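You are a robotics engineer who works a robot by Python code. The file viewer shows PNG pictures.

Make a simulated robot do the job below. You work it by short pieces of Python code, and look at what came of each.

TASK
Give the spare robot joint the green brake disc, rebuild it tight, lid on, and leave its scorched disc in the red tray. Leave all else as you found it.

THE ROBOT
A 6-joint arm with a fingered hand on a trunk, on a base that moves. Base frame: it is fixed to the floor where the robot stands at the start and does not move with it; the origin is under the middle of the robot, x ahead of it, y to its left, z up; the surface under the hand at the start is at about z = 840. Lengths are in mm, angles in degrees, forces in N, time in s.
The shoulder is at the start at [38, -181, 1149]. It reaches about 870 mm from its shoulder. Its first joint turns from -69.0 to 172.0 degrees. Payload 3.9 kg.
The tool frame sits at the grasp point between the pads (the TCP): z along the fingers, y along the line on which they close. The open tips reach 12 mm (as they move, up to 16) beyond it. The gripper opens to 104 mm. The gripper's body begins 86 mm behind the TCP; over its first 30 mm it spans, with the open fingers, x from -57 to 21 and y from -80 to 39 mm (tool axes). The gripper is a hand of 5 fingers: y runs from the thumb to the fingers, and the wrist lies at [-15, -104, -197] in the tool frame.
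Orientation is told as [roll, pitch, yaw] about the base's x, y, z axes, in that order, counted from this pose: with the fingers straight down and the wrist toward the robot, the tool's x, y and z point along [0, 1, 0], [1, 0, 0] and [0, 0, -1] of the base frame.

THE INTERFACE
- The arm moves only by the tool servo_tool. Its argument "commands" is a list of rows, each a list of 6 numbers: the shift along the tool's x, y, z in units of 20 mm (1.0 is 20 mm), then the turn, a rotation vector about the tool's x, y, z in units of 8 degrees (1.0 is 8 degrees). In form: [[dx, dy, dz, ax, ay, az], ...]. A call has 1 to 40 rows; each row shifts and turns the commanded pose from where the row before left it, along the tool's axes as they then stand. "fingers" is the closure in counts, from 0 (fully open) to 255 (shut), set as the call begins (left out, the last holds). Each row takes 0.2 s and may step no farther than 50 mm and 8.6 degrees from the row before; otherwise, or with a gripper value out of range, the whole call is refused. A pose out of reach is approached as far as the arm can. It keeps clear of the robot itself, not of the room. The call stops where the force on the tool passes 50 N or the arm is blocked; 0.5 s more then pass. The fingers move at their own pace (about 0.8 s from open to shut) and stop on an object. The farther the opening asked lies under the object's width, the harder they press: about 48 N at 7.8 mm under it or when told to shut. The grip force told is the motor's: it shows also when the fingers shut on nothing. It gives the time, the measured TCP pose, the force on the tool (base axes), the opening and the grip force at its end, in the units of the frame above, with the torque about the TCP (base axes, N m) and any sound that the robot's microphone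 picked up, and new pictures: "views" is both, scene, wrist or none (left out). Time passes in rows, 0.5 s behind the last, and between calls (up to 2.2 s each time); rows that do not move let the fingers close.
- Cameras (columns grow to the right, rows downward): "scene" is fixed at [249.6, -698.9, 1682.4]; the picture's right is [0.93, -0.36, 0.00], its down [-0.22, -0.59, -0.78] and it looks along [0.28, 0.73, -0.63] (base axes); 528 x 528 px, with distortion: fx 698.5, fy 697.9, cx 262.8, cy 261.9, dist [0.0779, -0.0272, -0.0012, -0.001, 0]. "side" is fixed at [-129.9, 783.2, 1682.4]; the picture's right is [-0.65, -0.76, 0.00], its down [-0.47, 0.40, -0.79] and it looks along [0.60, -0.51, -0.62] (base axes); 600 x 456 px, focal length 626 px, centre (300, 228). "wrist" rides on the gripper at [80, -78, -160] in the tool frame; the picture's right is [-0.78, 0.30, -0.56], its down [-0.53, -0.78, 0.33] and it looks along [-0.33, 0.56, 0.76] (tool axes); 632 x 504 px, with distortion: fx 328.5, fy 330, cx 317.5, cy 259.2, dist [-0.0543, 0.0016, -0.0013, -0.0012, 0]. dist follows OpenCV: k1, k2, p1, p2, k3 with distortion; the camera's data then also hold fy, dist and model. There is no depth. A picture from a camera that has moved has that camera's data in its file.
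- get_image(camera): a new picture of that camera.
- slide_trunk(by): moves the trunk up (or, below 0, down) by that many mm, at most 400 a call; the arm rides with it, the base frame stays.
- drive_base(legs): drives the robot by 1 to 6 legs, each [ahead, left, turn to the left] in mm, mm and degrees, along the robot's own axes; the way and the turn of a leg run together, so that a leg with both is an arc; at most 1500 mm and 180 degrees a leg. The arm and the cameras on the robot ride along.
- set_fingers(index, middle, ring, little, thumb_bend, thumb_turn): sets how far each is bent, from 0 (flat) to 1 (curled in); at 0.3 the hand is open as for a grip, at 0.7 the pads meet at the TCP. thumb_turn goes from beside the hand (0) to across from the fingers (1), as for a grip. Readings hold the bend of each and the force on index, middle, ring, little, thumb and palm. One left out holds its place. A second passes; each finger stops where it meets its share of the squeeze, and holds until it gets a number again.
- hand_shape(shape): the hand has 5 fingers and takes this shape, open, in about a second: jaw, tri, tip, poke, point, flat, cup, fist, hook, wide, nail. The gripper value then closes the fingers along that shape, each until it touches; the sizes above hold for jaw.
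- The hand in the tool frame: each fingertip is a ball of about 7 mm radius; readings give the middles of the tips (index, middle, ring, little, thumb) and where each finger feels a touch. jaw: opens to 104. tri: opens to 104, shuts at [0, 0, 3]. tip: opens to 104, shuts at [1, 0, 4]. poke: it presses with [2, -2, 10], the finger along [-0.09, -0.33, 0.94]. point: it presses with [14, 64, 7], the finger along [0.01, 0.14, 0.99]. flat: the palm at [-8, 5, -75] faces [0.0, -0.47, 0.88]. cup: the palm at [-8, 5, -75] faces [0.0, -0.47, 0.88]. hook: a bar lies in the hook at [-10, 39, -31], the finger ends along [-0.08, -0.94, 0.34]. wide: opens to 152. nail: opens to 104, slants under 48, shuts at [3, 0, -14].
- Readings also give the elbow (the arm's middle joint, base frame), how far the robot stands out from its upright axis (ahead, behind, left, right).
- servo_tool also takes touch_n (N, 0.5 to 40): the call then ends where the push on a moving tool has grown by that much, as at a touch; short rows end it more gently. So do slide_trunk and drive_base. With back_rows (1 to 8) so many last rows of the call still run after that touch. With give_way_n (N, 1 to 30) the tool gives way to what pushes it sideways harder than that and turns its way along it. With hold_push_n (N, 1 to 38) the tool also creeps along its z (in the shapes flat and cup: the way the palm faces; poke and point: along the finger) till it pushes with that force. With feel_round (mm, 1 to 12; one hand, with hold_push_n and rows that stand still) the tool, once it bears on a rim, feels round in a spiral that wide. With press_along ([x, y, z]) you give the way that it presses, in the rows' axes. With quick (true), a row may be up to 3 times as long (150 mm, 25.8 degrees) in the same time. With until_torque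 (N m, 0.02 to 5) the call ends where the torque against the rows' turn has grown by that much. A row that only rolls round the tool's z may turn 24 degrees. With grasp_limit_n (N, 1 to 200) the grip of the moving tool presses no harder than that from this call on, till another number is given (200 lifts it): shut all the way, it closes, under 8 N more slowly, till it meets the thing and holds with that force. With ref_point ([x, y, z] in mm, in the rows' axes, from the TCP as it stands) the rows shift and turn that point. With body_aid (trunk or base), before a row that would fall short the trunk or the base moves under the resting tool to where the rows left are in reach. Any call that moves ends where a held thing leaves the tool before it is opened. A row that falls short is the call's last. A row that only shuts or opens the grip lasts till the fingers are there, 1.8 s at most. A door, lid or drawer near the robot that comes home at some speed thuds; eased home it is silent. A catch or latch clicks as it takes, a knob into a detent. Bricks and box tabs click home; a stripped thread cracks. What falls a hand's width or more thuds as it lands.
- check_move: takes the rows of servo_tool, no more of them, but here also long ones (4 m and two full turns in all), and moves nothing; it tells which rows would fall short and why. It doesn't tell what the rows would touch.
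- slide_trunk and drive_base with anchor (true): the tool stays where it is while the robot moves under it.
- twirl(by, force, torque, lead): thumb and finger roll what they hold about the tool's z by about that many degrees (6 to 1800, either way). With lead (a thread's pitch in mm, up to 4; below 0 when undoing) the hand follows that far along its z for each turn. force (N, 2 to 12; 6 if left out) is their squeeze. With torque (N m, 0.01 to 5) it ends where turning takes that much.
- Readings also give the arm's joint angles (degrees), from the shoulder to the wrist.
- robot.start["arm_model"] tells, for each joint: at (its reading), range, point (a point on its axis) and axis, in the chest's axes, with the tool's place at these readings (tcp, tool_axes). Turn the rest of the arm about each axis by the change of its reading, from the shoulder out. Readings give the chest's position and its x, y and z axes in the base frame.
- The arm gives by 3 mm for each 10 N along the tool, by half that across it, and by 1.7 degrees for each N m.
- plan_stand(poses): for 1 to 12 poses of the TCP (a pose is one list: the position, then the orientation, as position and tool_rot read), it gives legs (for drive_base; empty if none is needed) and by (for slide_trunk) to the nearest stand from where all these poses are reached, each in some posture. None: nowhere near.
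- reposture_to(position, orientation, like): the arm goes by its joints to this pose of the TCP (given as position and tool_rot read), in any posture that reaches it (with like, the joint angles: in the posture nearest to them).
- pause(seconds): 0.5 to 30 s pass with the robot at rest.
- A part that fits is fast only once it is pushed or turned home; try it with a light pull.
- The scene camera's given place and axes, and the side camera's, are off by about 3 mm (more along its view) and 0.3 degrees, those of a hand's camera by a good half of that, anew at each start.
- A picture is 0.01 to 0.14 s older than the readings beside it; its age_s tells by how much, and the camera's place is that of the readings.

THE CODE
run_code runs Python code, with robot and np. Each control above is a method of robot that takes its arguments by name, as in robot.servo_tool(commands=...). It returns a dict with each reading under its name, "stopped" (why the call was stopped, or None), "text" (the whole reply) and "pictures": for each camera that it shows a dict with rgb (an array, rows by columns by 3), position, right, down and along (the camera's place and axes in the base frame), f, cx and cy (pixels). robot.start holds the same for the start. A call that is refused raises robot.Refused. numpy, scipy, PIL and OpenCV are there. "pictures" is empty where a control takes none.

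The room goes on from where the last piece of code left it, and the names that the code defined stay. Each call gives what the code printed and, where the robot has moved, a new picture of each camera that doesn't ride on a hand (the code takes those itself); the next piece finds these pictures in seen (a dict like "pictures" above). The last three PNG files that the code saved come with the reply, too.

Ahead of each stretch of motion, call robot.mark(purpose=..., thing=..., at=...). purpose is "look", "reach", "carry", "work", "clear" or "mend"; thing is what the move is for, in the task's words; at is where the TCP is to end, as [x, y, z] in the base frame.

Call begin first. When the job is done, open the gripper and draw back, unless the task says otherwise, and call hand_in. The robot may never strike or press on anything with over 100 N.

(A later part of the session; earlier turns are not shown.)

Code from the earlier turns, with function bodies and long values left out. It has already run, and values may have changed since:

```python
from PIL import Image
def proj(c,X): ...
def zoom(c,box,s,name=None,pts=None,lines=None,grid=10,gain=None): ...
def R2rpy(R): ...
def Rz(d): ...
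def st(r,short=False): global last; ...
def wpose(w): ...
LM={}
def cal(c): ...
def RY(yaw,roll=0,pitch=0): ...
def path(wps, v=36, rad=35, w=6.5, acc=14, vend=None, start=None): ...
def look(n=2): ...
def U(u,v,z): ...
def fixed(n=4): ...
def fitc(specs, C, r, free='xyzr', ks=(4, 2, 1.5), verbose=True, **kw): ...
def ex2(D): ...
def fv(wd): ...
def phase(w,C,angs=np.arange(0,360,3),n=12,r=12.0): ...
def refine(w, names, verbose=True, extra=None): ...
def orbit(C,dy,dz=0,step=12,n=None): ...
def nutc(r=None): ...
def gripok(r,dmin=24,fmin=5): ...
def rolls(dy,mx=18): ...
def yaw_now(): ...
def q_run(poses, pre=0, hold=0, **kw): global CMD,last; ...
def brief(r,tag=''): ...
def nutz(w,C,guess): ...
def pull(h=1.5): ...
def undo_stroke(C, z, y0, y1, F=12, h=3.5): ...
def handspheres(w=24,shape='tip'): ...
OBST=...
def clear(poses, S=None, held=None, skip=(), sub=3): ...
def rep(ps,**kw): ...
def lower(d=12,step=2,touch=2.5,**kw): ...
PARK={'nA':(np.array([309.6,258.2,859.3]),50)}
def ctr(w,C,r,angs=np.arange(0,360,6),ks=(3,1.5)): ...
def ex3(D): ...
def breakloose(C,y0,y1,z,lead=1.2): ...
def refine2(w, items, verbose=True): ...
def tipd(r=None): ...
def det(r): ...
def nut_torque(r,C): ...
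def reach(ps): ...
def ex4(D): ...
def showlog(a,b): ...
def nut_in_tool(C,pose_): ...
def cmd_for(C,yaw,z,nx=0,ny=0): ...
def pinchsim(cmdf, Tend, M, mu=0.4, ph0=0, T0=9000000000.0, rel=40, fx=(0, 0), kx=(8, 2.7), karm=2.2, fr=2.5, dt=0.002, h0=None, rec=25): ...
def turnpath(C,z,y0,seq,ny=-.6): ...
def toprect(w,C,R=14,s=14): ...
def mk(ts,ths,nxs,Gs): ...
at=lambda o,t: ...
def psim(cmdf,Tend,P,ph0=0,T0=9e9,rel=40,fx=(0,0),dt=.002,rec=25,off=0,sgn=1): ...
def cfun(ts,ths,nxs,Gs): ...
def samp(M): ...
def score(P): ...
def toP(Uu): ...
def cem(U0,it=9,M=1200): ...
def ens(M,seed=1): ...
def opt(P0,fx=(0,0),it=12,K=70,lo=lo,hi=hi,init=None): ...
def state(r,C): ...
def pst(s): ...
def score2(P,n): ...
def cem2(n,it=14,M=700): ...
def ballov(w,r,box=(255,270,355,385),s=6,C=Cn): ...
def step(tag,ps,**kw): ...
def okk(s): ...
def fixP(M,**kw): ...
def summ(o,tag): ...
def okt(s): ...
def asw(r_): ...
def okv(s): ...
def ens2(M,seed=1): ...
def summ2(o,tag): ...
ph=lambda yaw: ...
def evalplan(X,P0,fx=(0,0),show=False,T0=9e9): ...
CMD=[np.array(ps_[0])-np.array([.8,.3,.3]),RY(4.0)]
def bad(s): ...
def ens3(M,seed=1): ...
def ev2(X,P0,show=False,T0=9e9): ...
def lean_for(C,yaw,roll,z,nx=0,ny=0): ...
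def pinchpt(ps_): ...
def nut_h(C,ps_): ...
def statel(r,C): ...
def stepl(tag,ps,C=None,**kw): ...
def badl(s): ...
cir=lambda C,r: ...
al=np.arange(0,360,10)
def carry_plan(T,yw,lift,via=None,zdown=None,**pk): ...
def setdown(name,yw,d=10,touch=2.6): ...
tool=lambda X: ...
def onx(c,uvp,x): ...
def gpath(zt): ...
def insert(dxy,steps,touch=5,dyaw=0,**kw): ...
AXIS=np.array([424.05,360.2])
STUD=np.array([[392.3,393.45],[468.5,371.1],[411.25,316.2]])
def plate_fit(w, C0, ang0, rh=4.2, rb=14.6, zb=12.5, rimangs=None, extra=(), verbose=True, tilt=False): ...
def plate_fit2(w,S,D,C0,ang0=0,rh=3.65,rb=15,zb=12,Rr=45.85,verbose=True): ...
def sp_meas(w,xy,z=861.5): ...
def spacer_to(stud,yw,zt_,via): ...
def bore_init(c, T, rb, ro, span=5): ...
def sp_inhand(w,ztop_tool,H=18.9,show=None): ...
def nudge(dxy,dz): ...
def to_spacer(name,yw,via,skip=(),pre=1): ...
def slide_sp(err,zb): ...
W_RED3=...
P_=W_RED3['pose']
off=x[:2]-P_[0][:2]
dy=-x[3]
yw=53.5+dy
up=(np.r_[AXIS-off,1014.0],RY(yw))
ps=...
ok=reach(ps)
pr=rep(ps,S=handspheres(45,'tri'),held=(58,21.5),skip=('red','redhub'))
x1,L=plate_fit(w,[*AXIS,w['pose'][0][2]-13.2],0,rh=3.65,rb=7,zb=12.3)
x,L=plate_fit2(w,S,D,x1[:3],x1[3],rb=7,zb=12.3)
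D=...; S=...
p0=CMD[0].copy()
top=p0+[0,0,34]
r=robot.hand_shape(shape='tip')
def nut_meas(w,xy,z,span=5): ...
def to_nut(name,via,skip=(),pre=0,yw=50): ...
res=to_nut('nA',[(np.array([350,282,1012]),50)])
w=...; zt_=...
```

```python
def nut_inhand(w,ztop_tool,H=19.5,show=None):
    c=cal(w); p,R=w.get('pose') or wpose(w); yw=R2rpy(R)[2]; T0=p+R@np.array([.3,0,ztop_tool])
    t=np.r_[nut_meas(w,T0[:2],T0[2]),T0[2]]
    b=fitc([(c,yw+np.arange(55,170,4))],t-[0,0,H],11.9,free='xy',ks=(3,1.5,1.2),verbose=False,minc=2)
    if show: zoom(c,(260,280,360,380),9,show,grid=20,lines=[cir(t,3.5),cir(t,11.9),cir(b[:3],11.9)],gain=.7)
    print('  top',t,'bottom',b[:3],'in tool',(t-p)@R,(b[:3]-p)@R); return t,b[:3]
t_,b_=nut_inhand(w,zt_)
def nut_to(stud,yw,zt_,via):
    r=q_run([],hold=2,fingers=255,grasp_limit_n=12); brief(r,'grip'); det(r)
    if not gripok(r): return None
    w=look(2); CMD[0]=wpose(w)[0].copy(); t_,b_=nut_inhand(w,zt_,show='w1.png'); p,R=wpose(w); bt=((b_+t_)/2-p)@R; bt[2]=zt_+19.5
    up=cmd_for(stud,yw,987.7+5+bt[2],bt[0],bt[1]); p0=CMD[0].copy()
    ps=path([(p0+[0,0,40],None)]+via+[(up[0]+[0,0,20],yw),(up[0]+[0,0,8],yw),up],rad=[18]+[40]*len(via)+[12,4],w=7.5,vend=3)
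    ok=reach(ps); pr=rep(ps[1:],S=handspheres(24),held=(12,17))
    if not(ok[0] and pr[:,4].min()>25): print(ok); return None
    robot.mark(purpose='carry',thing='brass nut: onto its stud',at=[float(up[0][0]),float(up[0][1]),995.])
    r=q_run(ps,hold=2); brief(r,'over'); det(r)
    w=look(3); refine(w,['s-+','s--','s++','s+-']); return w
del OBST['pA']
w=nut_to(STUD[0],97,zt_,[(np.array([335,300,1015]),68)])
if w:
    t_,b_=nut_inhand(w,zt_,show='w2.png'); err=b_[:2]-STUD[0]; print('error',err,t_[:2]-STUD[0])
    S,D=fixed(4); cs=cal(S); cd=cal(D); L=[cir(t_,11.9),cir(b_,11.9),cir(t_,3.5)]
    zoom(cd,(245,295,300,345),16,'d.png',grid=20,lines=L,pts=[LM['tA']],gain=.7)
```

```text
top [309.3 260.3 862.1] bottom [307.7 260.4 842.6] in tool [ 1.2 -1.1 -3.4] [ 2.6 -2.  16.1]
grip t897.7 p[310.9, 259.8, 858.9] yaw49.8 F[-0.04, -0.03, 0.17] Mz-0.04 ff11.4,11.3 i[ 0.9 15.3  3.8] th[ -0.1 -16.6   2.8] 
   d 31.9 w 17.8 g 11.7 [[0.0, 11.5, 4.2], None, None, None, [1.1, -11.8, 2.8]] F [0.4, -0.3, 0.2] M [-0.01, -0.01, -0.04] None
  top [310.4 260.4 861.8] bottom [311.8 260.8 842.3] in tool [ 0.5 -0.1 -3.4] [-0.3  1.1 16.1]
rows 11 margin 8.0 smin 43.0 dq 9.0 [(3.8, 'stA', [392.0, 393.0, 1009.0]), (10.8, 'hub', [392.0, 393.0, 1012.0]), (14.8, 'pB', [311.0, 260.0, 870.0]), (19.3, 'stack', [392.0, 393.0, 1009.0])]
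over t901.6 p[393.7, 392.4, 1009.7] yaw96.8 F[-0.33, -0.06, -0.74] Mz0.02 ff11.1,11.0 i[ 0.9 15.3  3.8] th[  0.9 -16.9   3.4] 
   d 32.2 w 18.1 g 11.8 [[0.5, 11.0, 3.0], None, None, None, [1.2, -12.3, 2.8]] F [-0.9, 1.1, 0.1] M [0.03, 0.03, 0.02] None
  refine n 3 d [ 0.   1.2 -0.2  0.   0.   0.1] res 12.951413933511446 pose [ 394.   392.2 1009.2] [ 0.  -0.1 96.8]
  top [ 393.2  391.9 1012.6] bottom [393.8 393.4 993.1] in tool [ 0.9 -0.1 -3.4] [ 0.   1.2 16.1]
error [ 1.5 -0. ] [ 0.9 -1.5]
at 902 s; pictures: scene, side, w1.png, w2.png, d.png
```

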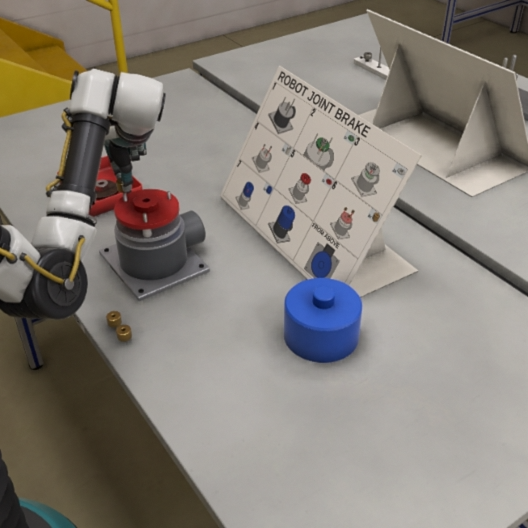

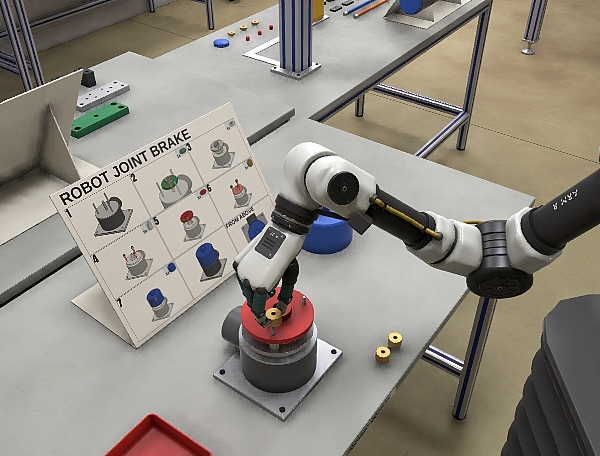

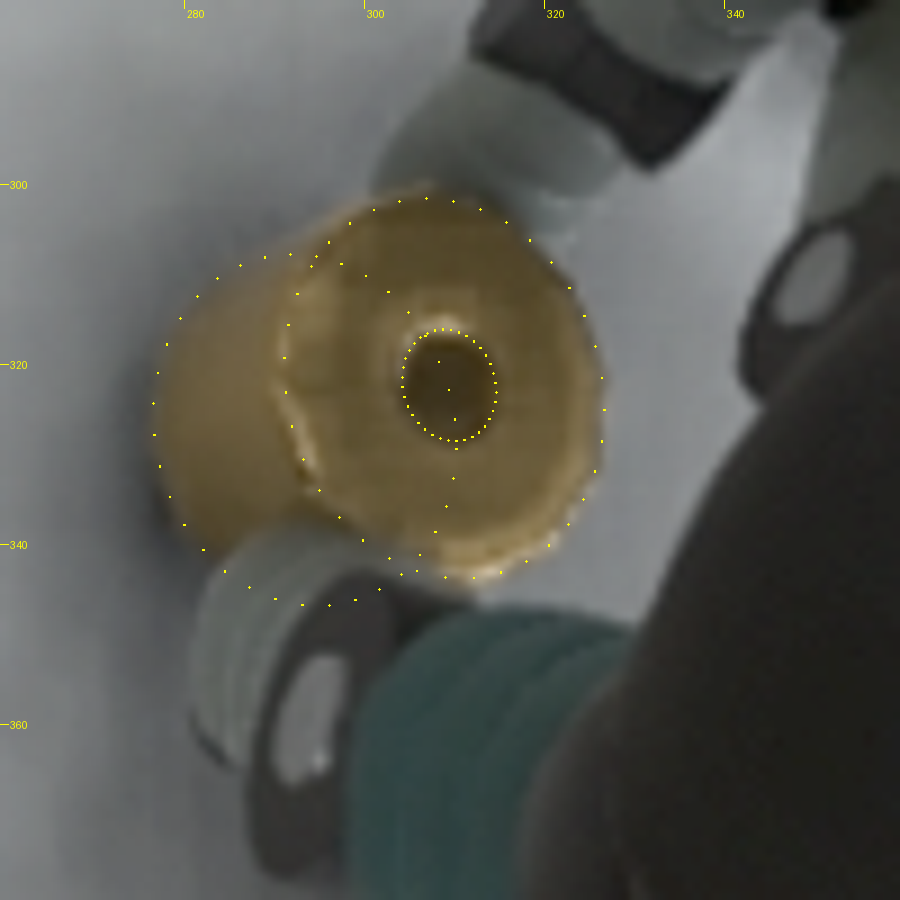

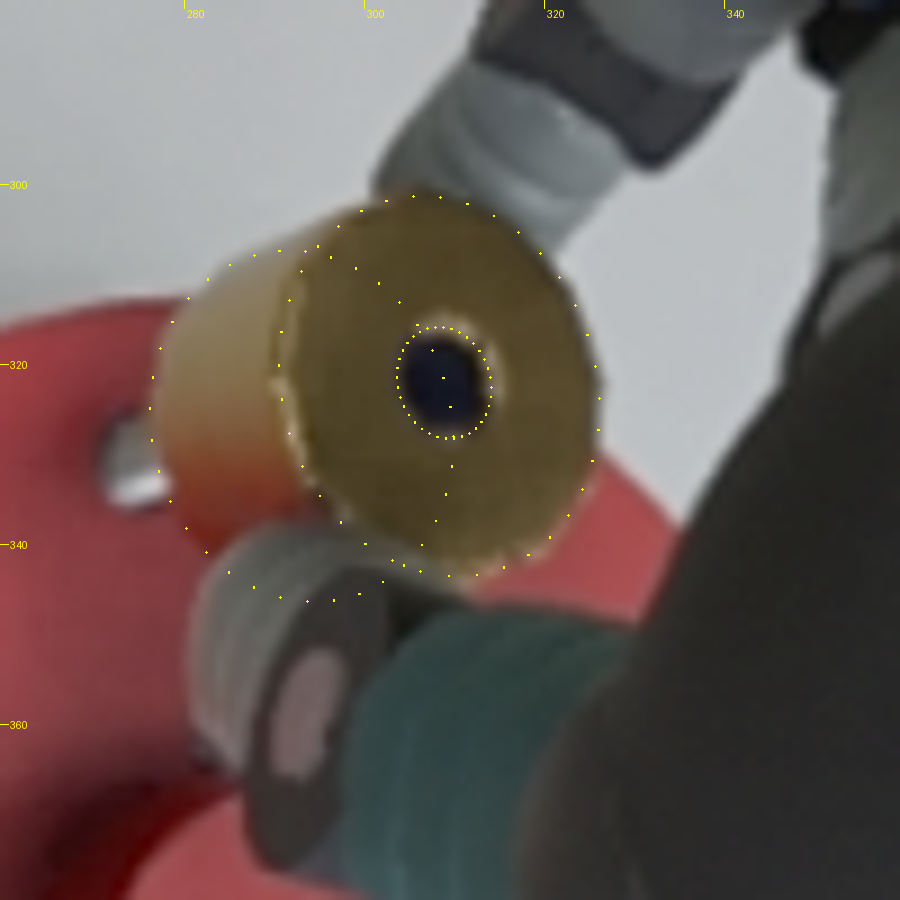

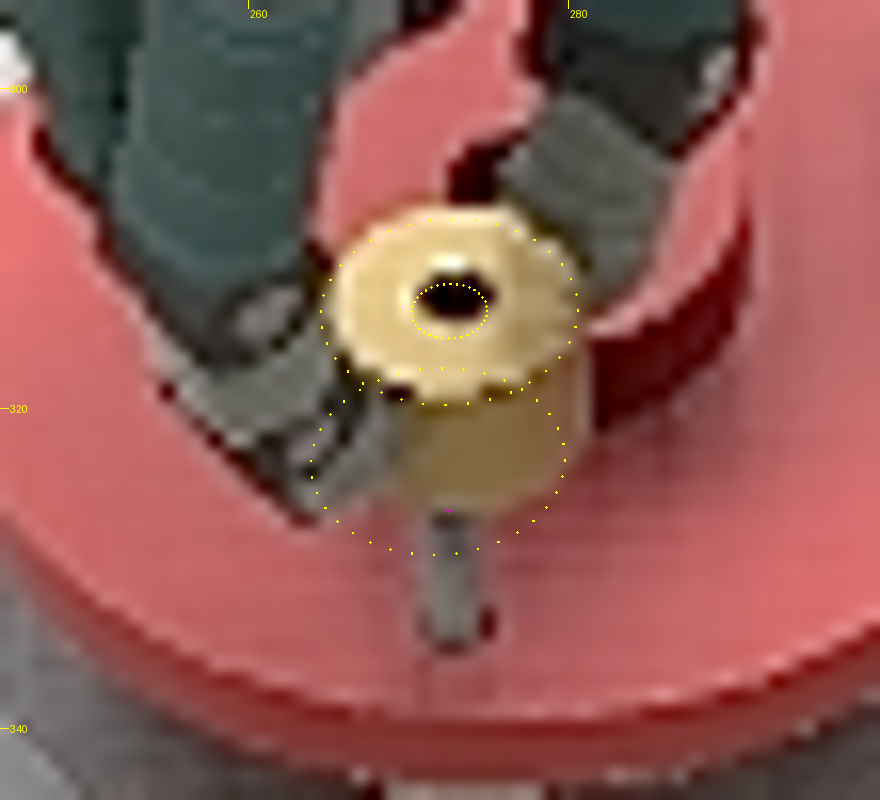

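```python
LM['hubb']=np.array([424.0,360.4,984.7])
w.pop('pose'); refine(w,['s-+','s--']); c=cal(w); print(proj(c,[LM[k] for k in ('s-+','s--','s++','s+-','tB','tC')]))
xt=fitc([(c,np.arange(0,360,6)),(cd,np.arange(0,360,10))],t_,11.9,free='xyz',ks=(2,1.3)); xb=fitc([(c,np.arange(0,360,10)),(cd,np.arange(0,360,15))],xt[:3],3.5,free='xyz',ks=(1.5,1))
xn=fitc([(cs,al),(cd,al)],[319.6,217.9,862],11.9,ks=(2,1.3))
L=[cir(xn[:3],xn[3]),cir([*xn[:2],842.6],xn[3])]
zoom(cd,(365,325,410,370),18,'d.png',grid=20,lines=L,gain=.7); zoom(cs,(98,305,140,348),18,'s.png',grid=20,lines=L,gain=.7)
zoom(c,(100,250,400,504),4,'w.png',grid=20,pts=[LM[k] for k in ('s-+','s--','s++','s+-','tB','tC','hubb')])
```

```text
refine n 2 d [ 0.2  1.1  0.2  0.  -0.  -0. ] res 0.37419576825357126 pose [ 394.2  392.1 1009.6] [ 0.  -0.1 96.8]
[[190.8 302.6]
 [117.3 477.8]
 [300.6 347.2]
 [263.7 503.5]
 [360.4 420.2]
 [249.3 470.9]]
  fit [ 392.4  391.5 1014.4   11.9] med|res| 0.21 n 84
  fit [ 392.6  391.6 1014.6    3.5] med|res| 0.16 n 45
  fit [319.8 216.2 862.6  11.9] med|res| 0.22 n 71
at 902 s; pictures: d.png, s.png, w.png
```

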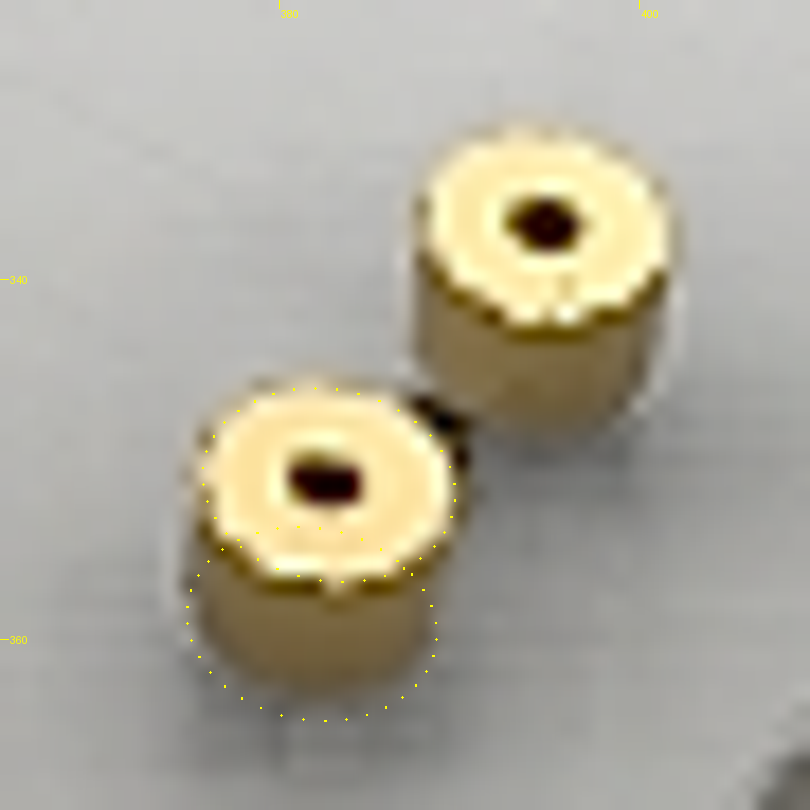

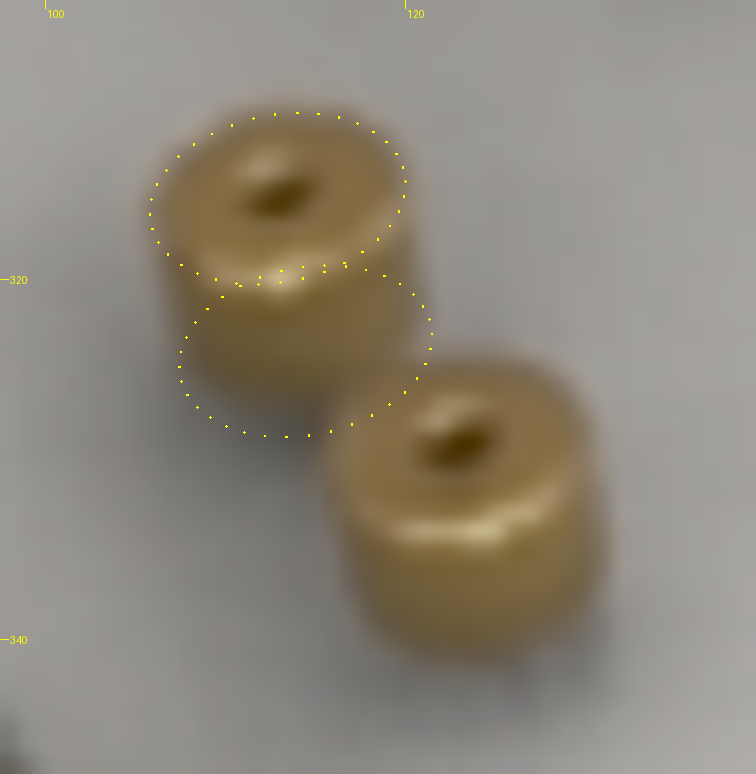

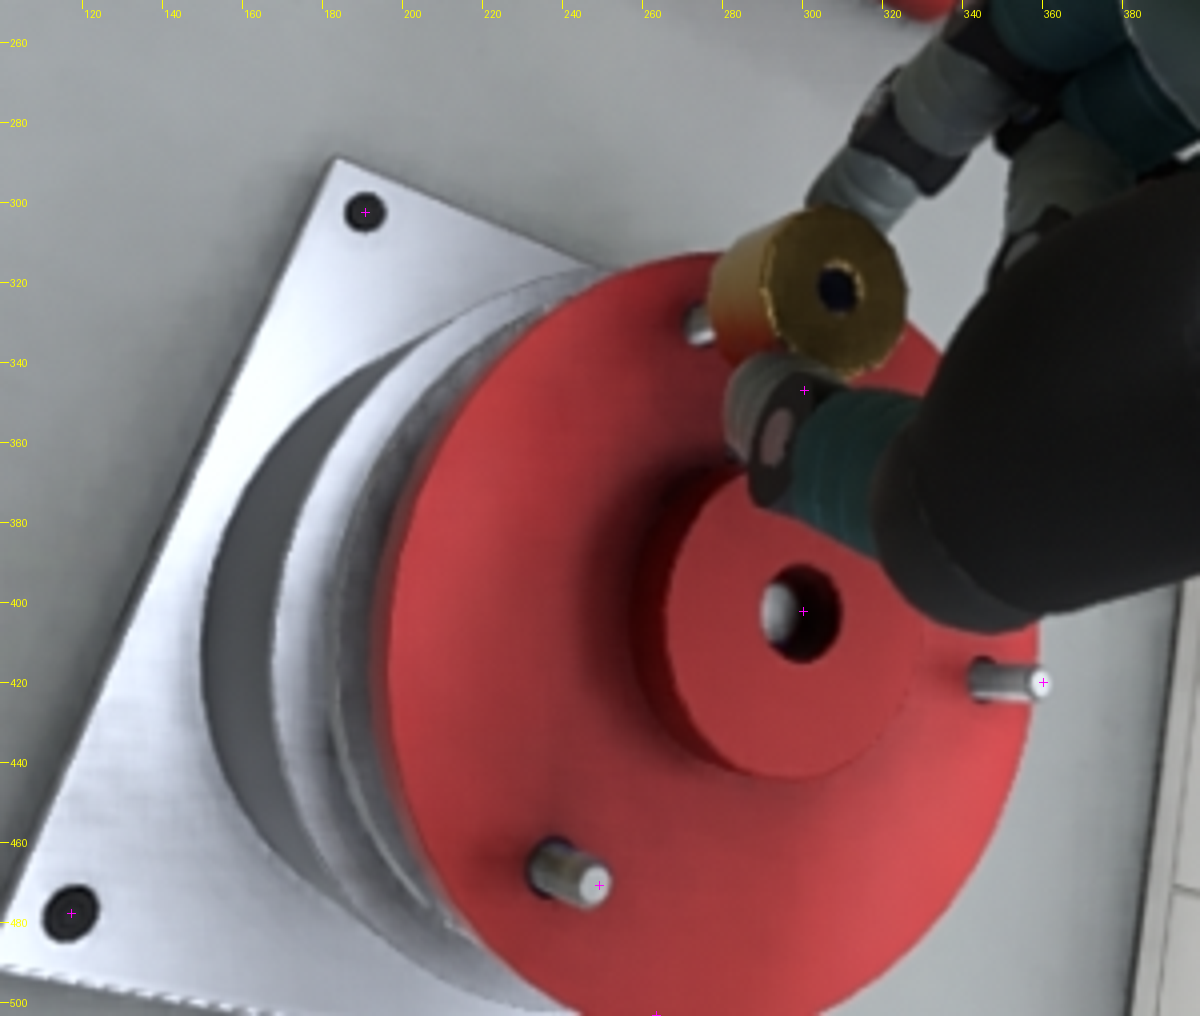

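```python
def nut3(w,S,D,ztop_tool=-4.9,Hb=16,Ht=21,show=True,use=('d',)):
    c=cal(w); cs=cal(S); cd=cal(D); p,R=w.get('pose') or wpose(w); yw=R2rpy(R)[2]; T0=p+R@np.array([.5,0,ztop_tool])
    t=np.r_[nut_meas(w,T0[:2],T0[2]),T0[2]]
    sp=[(c,np.arange(0,360,6))]+([(cd,np.arange(0,360,12))] if 'd' in use else [])+([(cs,np.arange(0,360,12))] if 's' in use else [])
    t=fitc(sp,t,11.9,free='xyz' if use else 'xy',ks=(1.5,1.2),verbose=False)[:3]
    b=fitc([(c,yw+np.arange(55,170,4))],t-[0,0,Hb],11.9,free='xy',ks=(2.5,1.5,1.2),verbose=False,minc=2)[:3]
    e=t+(b-t)*Ht/Hb
    print('  top',t,'body bottom',b,'end',e,'top in tool',(t-p)@R)
    if show:
        L=[cir(t,11.9),cir(b,11.9),cir(t,3.5)]; u=proj(cd,t)[0]; v=proj(cs,t)[0]
        a=zoom(c,(265,285,345,365),7,grid=0,lines=L,gain=.7); b2=zoom(cd,(u[0]-14,u[1]-12,u[0]+14,u[1]+24),15,grid=0,lines=L,gain=.7); b3=zoom(cs,(v[0]-14,v[1]-12,v[0]+14,v[1]+24),15,grid=0,lines=L,gain=.7)
        im=Image.new('RGB',(1400,560)); im.paste(a,(0,0)); im.paste(b2,(560,0)); im.paste(b3,(980,0)); im.save('n.png')
    return t,b,e
t_,b_,e_=nut3(w,S,D); print(e_[:2]-STUD[0])
```

```text
top [ 392.4  391.5 1014.3] body bottom [392.4 391.2 998.3] end [392.4 391.1 993.3] top in tool [ 1.8 -0.4 -4.7]
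[ 0.1 -2.3]
at 902 s; pictures: n.png
```

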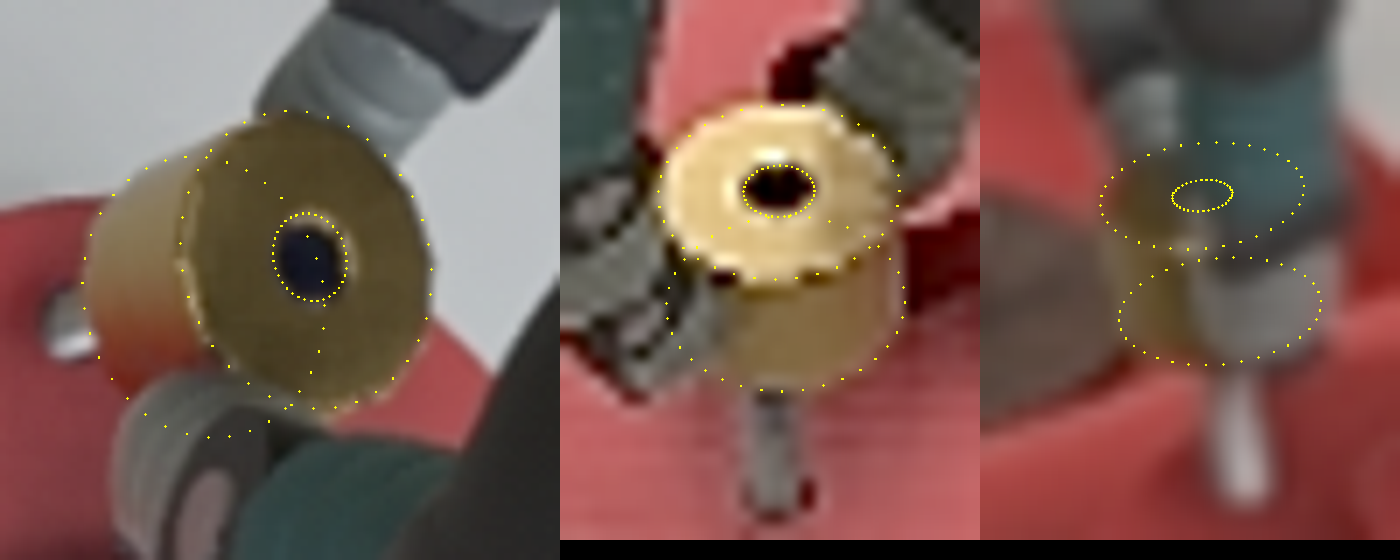

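```python
def nudge(dxy,dz,lm=('s-+','s--','tB','tC')):
    r=q_run([(CMD[0]+np.r_[dxy,-dz],CMD[1])],hold=1); brief(r,'nudge')
    w=look(3); refine(w,list(lm)); return w
w=nudge(STUD[0]-(e_[:2]+b_[:2])/2,2.8); S,D=fixed(3)
t_,b_,e_=nut3(w,S,D); err=(e_[:2]+b_[:2])/2-STUD[0]; print(err)
if np.linalg.norm(err)<1.3:
    d=t_[2]-998.5; r,pxy=insert(-err*.8,[1.5,2,2.5,2.5]+[(d-8.5)/2]*2+[1.2]*5,touch=3.5)
    w=look(3); refine(w,['s-+','s--','tB','tC']); S,D=fixed(3); t_,b_,e_=nut3(w,S,D); print(e_[:2]-STUD[0],phase(w,t_))
```

```text
nudge t902.2 p[393.7, 393.2, 1007.5] yaw96.8 F[0.1, -0.7, -1.5] Mz-0.02 ff11.0,11.0 i[ 0.9 15.3  3.8] th[  0.9 -16.9   3.4] 
  refine n 2 d [ 0.1 -0.   0.3 -0.   0.   0. ] res 0.4065361515009158 pose [ 393.4  392.9 1007.3] [ 0.1 -0.1 96.8]
  top [ 391.8  392.5 1011.7] body bottom [391.8 392.2 995.7] end [391.8 392.1 990.7] top in tool [ 1.7 -0.2 -4.4]
[-0.5 -1.3]
at 902 s; pictures: scene, side, n.png
```

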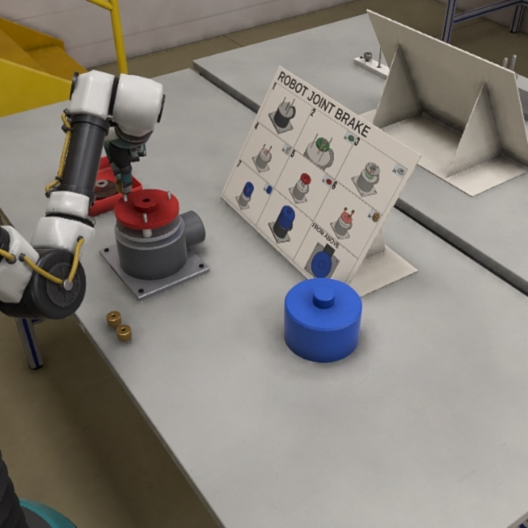

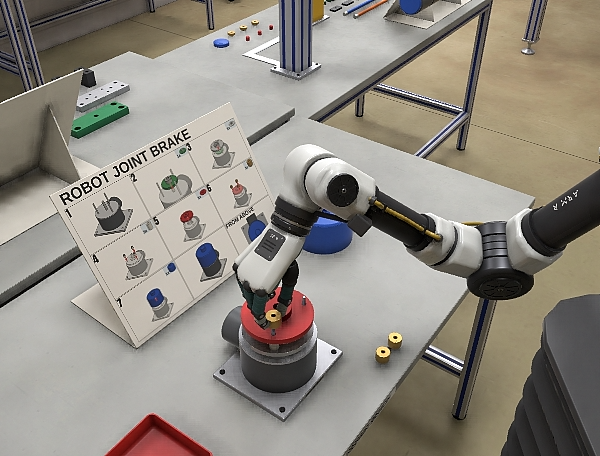

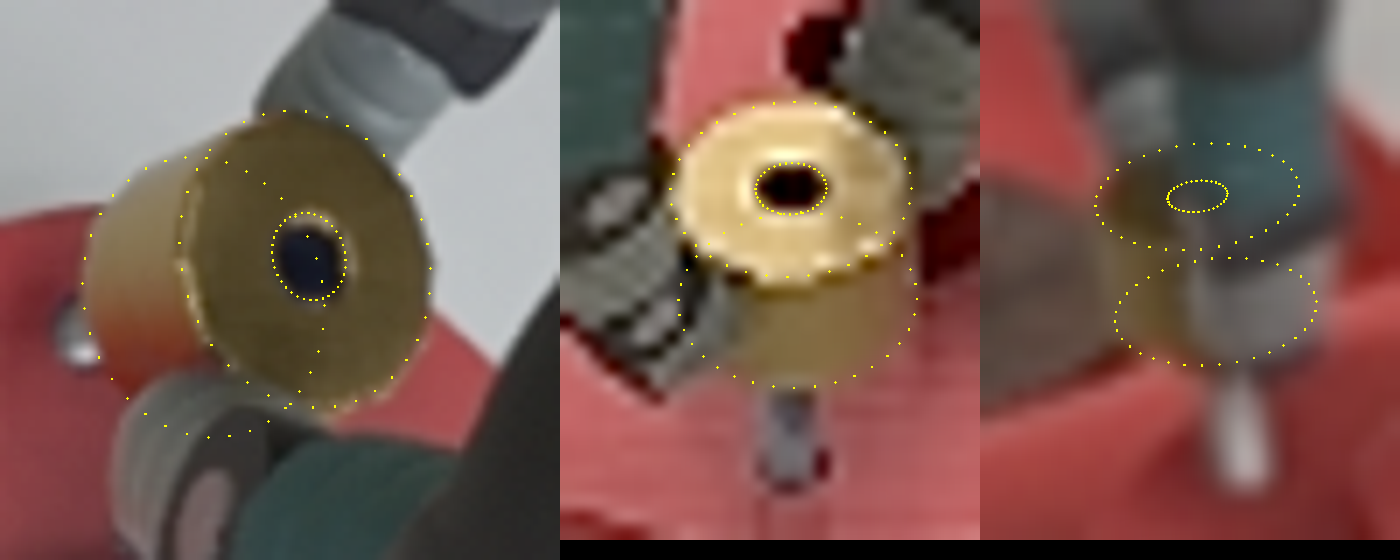

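```python
d=t_[2]-998.5; r,pxy=insert(-err*.9,[.8,1.7,2.5,2.5]+[(d-7.5)/2]*2+[1.2]*5,touch=3.5)
w=look(3); refine(w,['s-+','s--','tB','tC']); S,D=fixed(3); t_,b_,e_=nut3(w,S,D); print(e_[:2]-STUD[0],phase(w,t_))
```

```text
STOP stopped in row 10: the force on the tool changed by as much as was asked; the commanded pose now lies on the row's line, as far along as the tool got
insert t904.6 p[393.2, 394.9, 993.0] yaw96.8 F[0.4, 0.1, -0.5] Mz0.03 ff11.6,11.6 i[ 0.9 15.3  3.8] th[  0.9 -16.9   3.4] 
   d 32.2 w 18.2 g 11.8 [[0.3, 11.6, 3.5], None, None, None, [0.4, -11.8, 2.5]] F [0.4, 0.1, -0.5] M [0.04, 0.01, 0.03] stopped in row 10: the force on the tool changed by as much as was asked; the commanded pose now lies on the row's line, as far along as the tool got
  refine n 2 d [ 0.5 -0.3  0.1 -0.  -0.  -0. ] res 0.32722741048459625 pose [394.  394.4 993.2] [ 0.1 -0.1 96.8]
  top [392.  393.5 997.9] body bottom [391.9 393.2 981.9] end [391.8 393.1 976.9] top in tool [ 2.1 -0.6 -4.7]
[-0.5 -0.3] (np.float64(8.9), np.float64(0.25), np.int64(90))
at 905 s; pictures: scene, side, n.png
```

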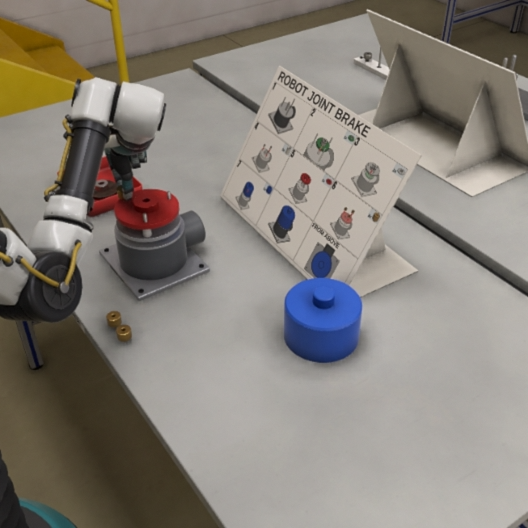

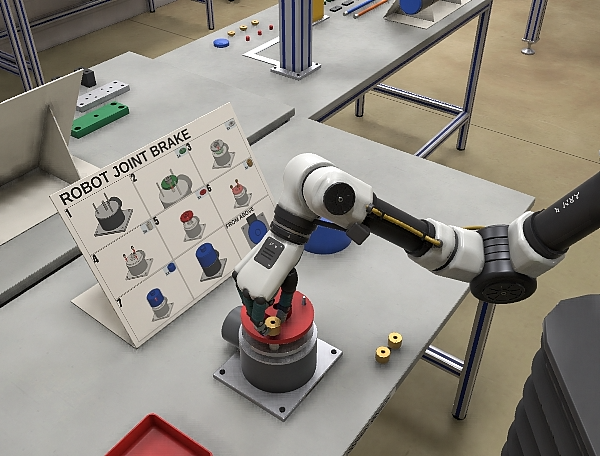

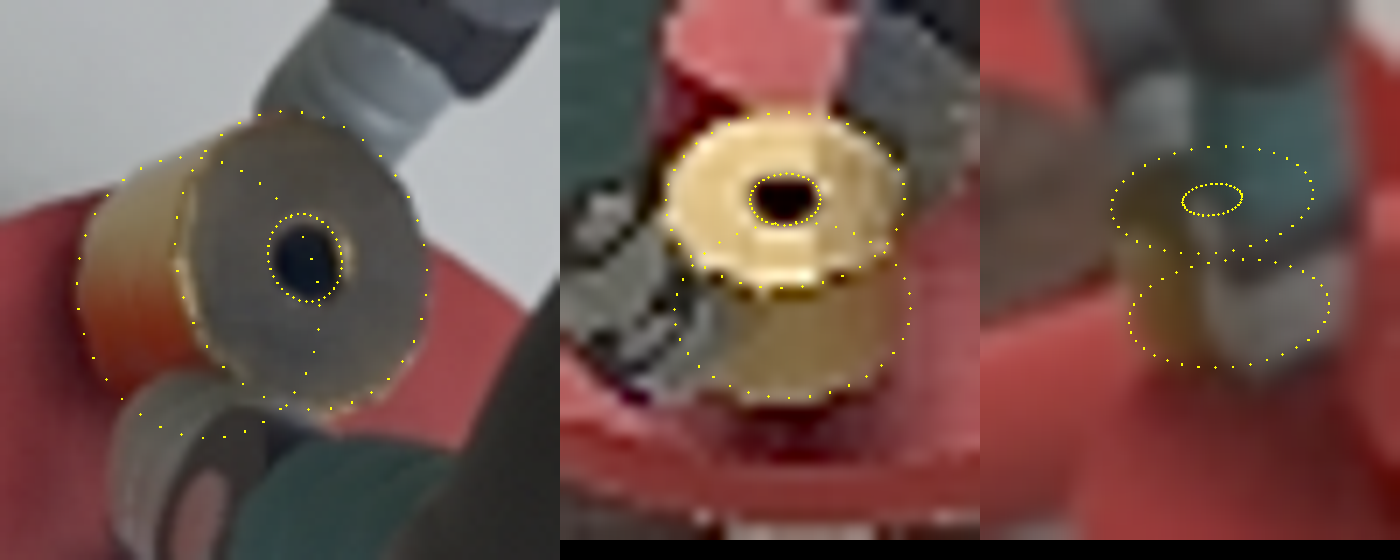

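```python
OBST.pop('stA',None)
def do_stroke(C,z,y0,y1,F=12,h=0,mx=18,**kw):
    # open, settle to grip height z and swing back; pinch and turn clockwise (optionally end with a light pull)
    p=np.array([C[0],C[1],z]); sv=list(CMD); CMD[0]=p; ps=rolls(y0-yaw_now()); CMD[0]=sv[0]
    n=len(ps); ps=[(sv[0]+(p-sv[0])*min(1,(i+1)/2),R) for i,(_,R) in enumerate(ps)]
    r=q_run(ps,pre=1,fingers=fv(33))
    if r['stopped'] or np.linalg.norm(r['ft_force'])>4: brief(r,'back!'); return None
    ps=rolls(y1-y0,mx); ps=[(q_-[0,0,.25*(i+1)/len(ps)],R) for i,(q_,R) in enumerate(ps)]
    if h: ps.append((ps[-1][0]+[0,0,h],ps[-1][1]))
    r=q_run(ps,pre=1,hold=2 if h else 0,fingers=255,grasp_limit_n=F,**kw); brief(r,'turn')
    return r
CMD[0]=w['pose'][0].copy(); CMD[1]=RY(96.8); A2=STUD[0]
robot.mark(purpose='work',thing='first brass nut: screw it down',at=[float(A2[0]),float(A2[1]),989.])
ps=orbit(A2,27-96.8,dz=-.3,n=9); ps=[(p_-[0,0,.7],R) for p_,R in ps]
r=q_run(ps); brief(r,'first'); det(r); cum=70
if gripok(r):
    r=do_stroke(A2,993.2,97,27); cum+=70
    if r and gripok(r):
        r=do_stroke(A2,993.0,97,27,h=3.2); cum+=70
w=look(3); refine(w,['s-+','s--','s++']); S,D=fixed(3); t_,b_,e_=nut3(w,S,D,use=('d',)); print(phase(w,t_))
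```

```text
first t907.0 p[393.5, 391.9, 992.9] yaw26.8 F[-0.5, -0.3, 2.6] Mz0.02 ff11.7,12.2 i[ 0.9 15.3  3.8] th[  0.2 -17.1   2.7] 
   d 32.4 w 18.3 g 12.2 [[-0.1, 11.1, 4.7], None, None, None, [1.5, -11.5, 3.0]] F [-0.5, -0.3, 2.6] M [-0.02, 0.03, 0.02] None
turn t911.4 p[393.4, 392.8, 992.6] yaw26.6 F[1.2, 0.0, 0.8] Mz0.01 ff12.8,11.2 i[ 1.6 15.2  4.2] th[ -2.  -17.    2.9] 
turn t916.1 p[393.0, 393.6, 993.5] yaw26.9 F[0.87, 0.11, -5.83] Mz-0.01 ff10.4,10.5 i[ 1.  15.3  4.3] th[  0.3 -18.3   2.5] 
  refine n 3 d [ 0.2 -0.6  0.5 -0.  -0.  -0. ] res 0.75217725922613 pose [392.9 393.5 993.2] [ 0.   0.2 26.9]
  top [392.7 393.  996.3] body bottom [392.1 393.8 980.3] end [391.9 394.1 975.3] top in tool [-0.4 -0.4 -3.1]
(np.float64(21.2), np.float64(0.05), np.int64(102))
at 916 s; pictures: scene, side, n.png
```

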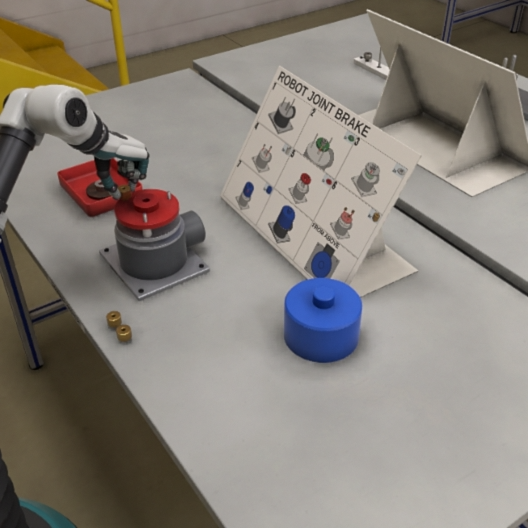

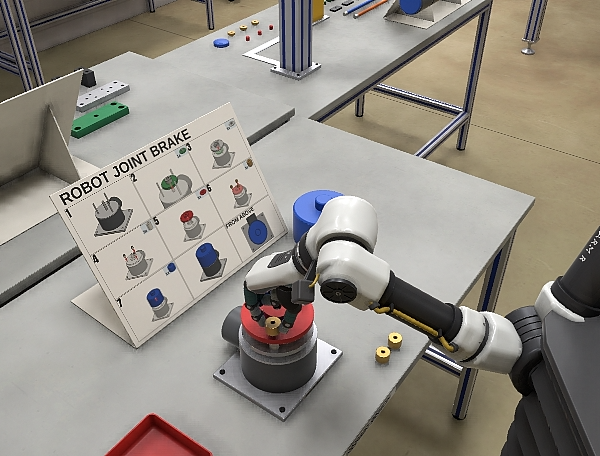

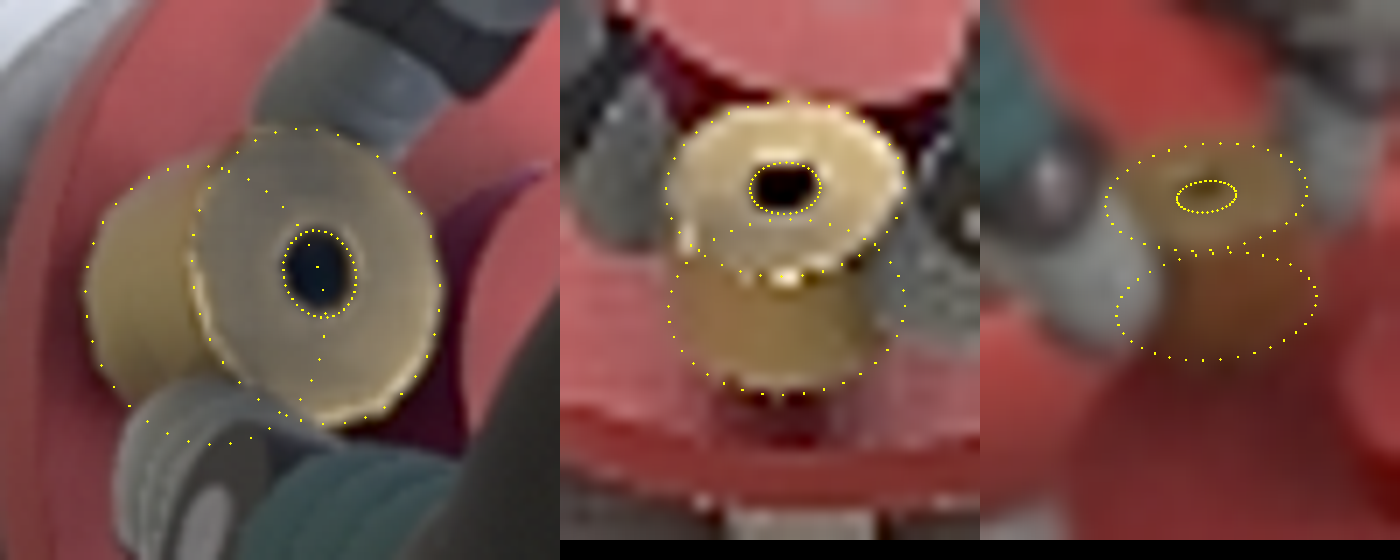

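```python
def rundown(C,cum,y0,y1,upto):
    while cum<upto:
        z=max(989.6,993.9-1.25*cum/360); kw=dict(until_torque=.15,mx=14) if cum+abs(y1-y0)>1230 else {}
        r=do_stroke(C,z,y0,y1,**kw)
        if r is None: break
        if r['stopped']: cum+=y0-r['tool_rot'][2]; print('stopped at',cum,r['moment']); break
        cum+=y0-y1
        if not gripok(r): print('grip?'); det(r); break
    return cum,r
cum,r=rundown(A2,cum,97,27,1180); print(cum)
w=look(3); refine(w,['s-+','s--','s++']); S,D=fixed(3); t_,b_,e_=nut3(w,S,D,use=('d','s')); print(phase(w,t_))
```

```text
turn t921.4 p[393.1, 393.9, 992.6] yaw26.6 F[2.0, 0.0, -0.4] Mz0.03 ff11.7,10.3 i[-0.2 15.2  3.5] th[ -1.3 -17.2   2.2] 
turn t926.1 p[393.1, 393.9, 992.9] yaw26.7 F[-0.2, -0.4, -0.3] Mz0.03 ff11.0,10.8 i[ 1.3 16.2  4. ] th[  0.2 -17.9   3.6] 
turn t931.1 p[393.6, 394.0, 992.7] yaw26.5 F[1.2, 0.2, -0.4] Mz0.04 ff12.0,10.3 i[ 1.2 14.3  4.1] th[  0.1 -17.9   2.5] 
turn t936.0 p[393.6, 394.2, 992.9] yaw26.9 F[2.3, -1.3, 0.4] Mz-0.01 ff11.0,10.3 i[ 1.4 15.8  4.9] th[ -1.2 -18.1   3.3] 
turn t940.5 p[393.8, 393.4, 991.2] yaw26.6 F[1.4, -1.2, -0.4] Mz0.02 ff10.6,9.6 i[ 0.5 14.5  3.7] th[ -0.7 -17.3   2.2] 
turn t945.2 p[393.5, 393.4, 991.1] yaw26.7 F[1.8, -0.5, 1.4] Mz0.01 ff11.6,10.9 i[ 0.3 16.3  3.9] th[ -0.5 -17.6   1.9] 
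turn t950.1 p[393.7, 393.5, 991.5] yaw26.7 F[1.9, -0.2, 0.9] Mz0.05 ff11.9,11.1 i[ 2.1 15.3  3.7] th[ -1.9 -17.    2.6] 
turn t954.7 p[393.4, 393.7, 990.3] yaw26.7 F[-1.0, -0.9, -0.4] Mz0.04 ff9.1,10.0 i[ 0.6 16.3  3. ] th[ -0.7 -18.9   3.1] 
turn t959.4 p[392.4, 394.2, 991.4] yaw26.8 F[1.2, -0.4, -0.2] Mz0.06 ff11.0,10.4 i[ 1.5 15.4  3.4] th[ -2.  -17.2   2.3] 
turn t964.5 p[392.6, 393.8, 991.2] yaw26.6 F[-1.1, -1.6, 0.9] Mz0.03 ff9.3,11.0 i[ 0.7 16.   2.6] th[ -0.7 -18.5   2.1] 
turn t969.8 p[393.3, 393.3, 991.2] yaw26.7 F[-0.4, -1.1, -2.1] Mz0.01 ff9.6,10.2 i[-0.5 16.2  3.4] th[  0.  -17.    3.3] 
turn t974.7 p[393.9, 392.4, 990.4] yaw26.8 F[-0.5, -2.3, 0.0] Mz0.04 ff9.9,11.1 i[ 0.8 16.1  2.9] th[ -0.7 -17.1   2.9] 
turn t979.7 p[393.3, 392.8, 990.6] yaw27.0 F[-1.8, -1.9, -0.2] Mz0.03 ff9.7,12.2 i[ 0.  16.1  4.3] th[ -0.9 -18.1   2.9] 
turn t984.6 p[393.7, 393.6, 990.9] yaw26.8 F[-2.2, -0.4, 0.0] Mz0.03 ff10.1,11.8 i[ 0.6 15.2  3.9] th[ -1.4 -18.5   2.8] 
1190
  refine n 3 d [-1.   0.2 -0.2  0.   0.  -0. ] res 0.508551635296044 pose [392.9 394.1 990.1] [-0.1  0.2 26.8]
  top [392.6 393.2 994.3] body bottom [392.  394.1 978.3] end [391.8 394.4 973.3] top in tool [-0.7 -0.7 -4.2]
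(np.float64(5.8), np.float64(0.13), np.int64(110))
at 985 s; pictures: scene, side, n.png
```

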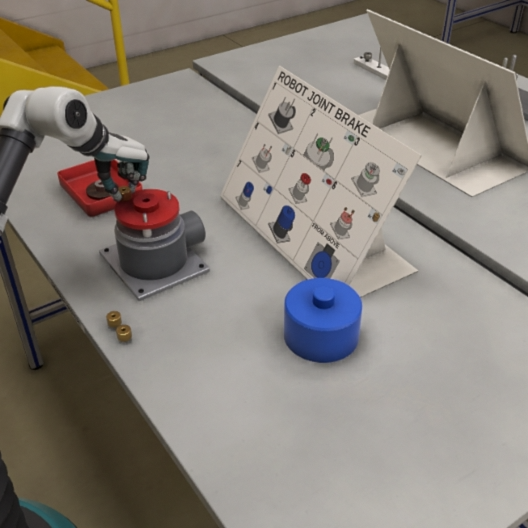

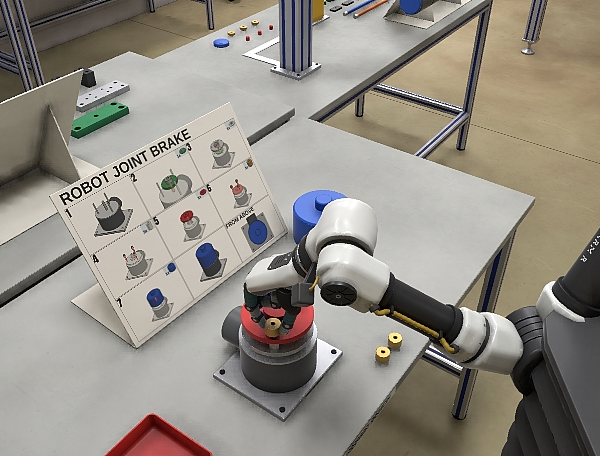

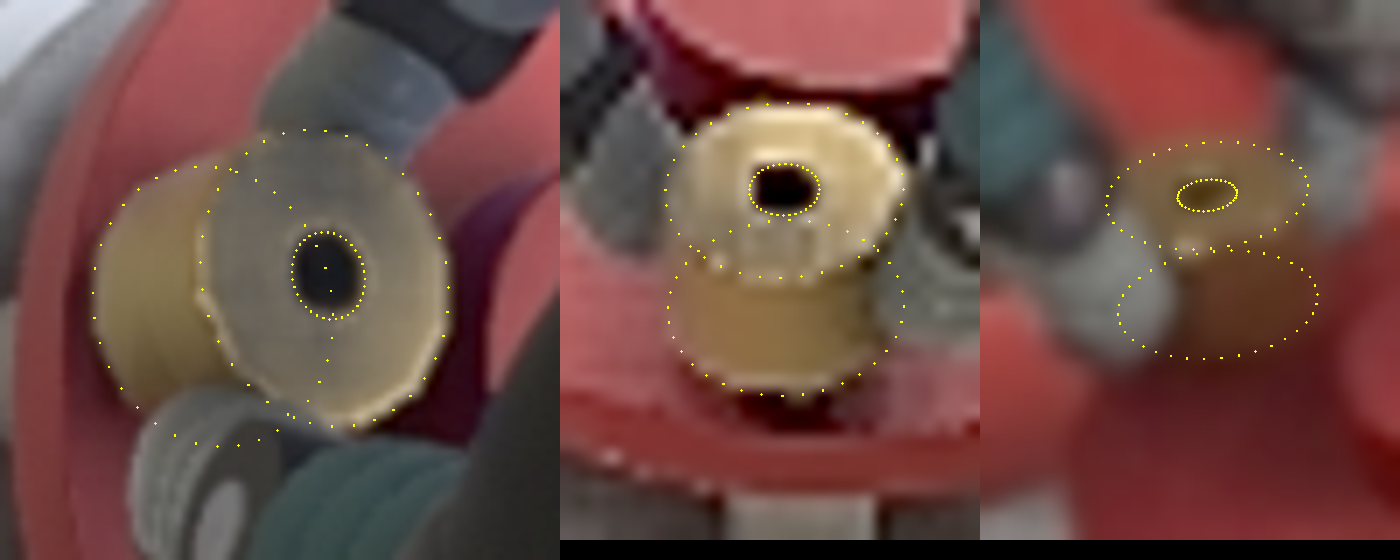

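```python
CMD[0]=CMD[0]+[.7,.3,.3]
cum,r=rundown(A2,cum,97,27,1700); print(cum); det(r)
w=look(3); refine(w,['s-+','s--','s++'] if r['tool_rot'][2]<45 else ['s-+','s--']); S,D=fixed(3); t_,b_,e_=nut3(w,S,D,use=('d',)); print(phase(w,t_))
```

```text
turn t989.7 p[394.1, 391.0, 990.5] yaw26.8 F[1.2, -1.9, 0.3] Mz0.02 ff9.7,10.6 i[ 1.2 16.6  3.9] th[  0.7 -16.9   2.4] 
turn t994.6 p[393.4, 394.0, 990.2] yaw26.7 F[0.7, -0.7, 0.3] Mz0.06 ff11.1,10.5 i[ 0.9 16.   4.7] th[ -0.4 -16.6   2.8] 
turn t999.9 p[393.3, 393.2, 989.3] yaw26.8 F[2.1, 1.4, 1.0] Mz0.04 ff12.3,10.2 i[ 0.6 14.8  3.3] th[ -0.1 -18.4   3. ] 
turn t1004.6 p[393.5, 393.1, 989.6] yaw26.7 F[0.4, 2.1, -0.2] Mz0.01 ff10.8,9.3 i[-0.4 16.4  4. ] th[ -0.5 -17.    3.6] 
turn t1009.2 p[390.7, 393.4, 990.8] yaw26.6 F[0.3, 2.7, -1.1] Mz0.02 ff12.3,10.5 i[ 0.2 16.1  3.8] th[  0.2 -16.9   3. ] 
turn t1014.4 p[391.5, 393.0, 990.3] yaw26.8 F[-0.4, 1.7, 0.1] Mz0.12 ff11.3,10.6 i[ 0.2 15.4  4. ] th[ -1.8 -16.3   3.3] 
  STOP stopped in row 7: the torque grew by the amount asked; the commanded pose is now the measured one
turn t1019.5 p[392.9, 393.6, 990.8] yaw32.8 F[1.3, 2.2, -1.0] Mz0.14 ff12.5,10.5 i[-0.7 17.   3.9] th[ -3.1 -16.2   2.2] 
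stopped at 1674.2 [0.03, -0.01, 0.14]
1674.2
   d 33.2 w 20.5 g 11.6 [[-0.2, 11.9, 4.5], None, None, None, [-1.6, -12.3, 2.2]] F [1.3, 2.2, -1.0] M [0.03, -0.01, 0.14] stopped in row 7: the torque grew by the amount asked; the commanded pose is now the measured one
  refine n 3 d [ 0.3 -0.  -0.1 -0.  -0.   0.1] res 0.8176685239592985 pose [392.5 393.8 990.5] [ 0.3 -0.2 32.9]
  top [392.4 393.5 993.6] body bottom [391.7 394.1 977.6] end [391.5 394.3 972.6] top in tool [-0.1 -0.3 -3.1]
(np.float64(23.2), np.float64(0.12), np.int64(98))
at 1020 s; pictures: scene, side, n.png
```

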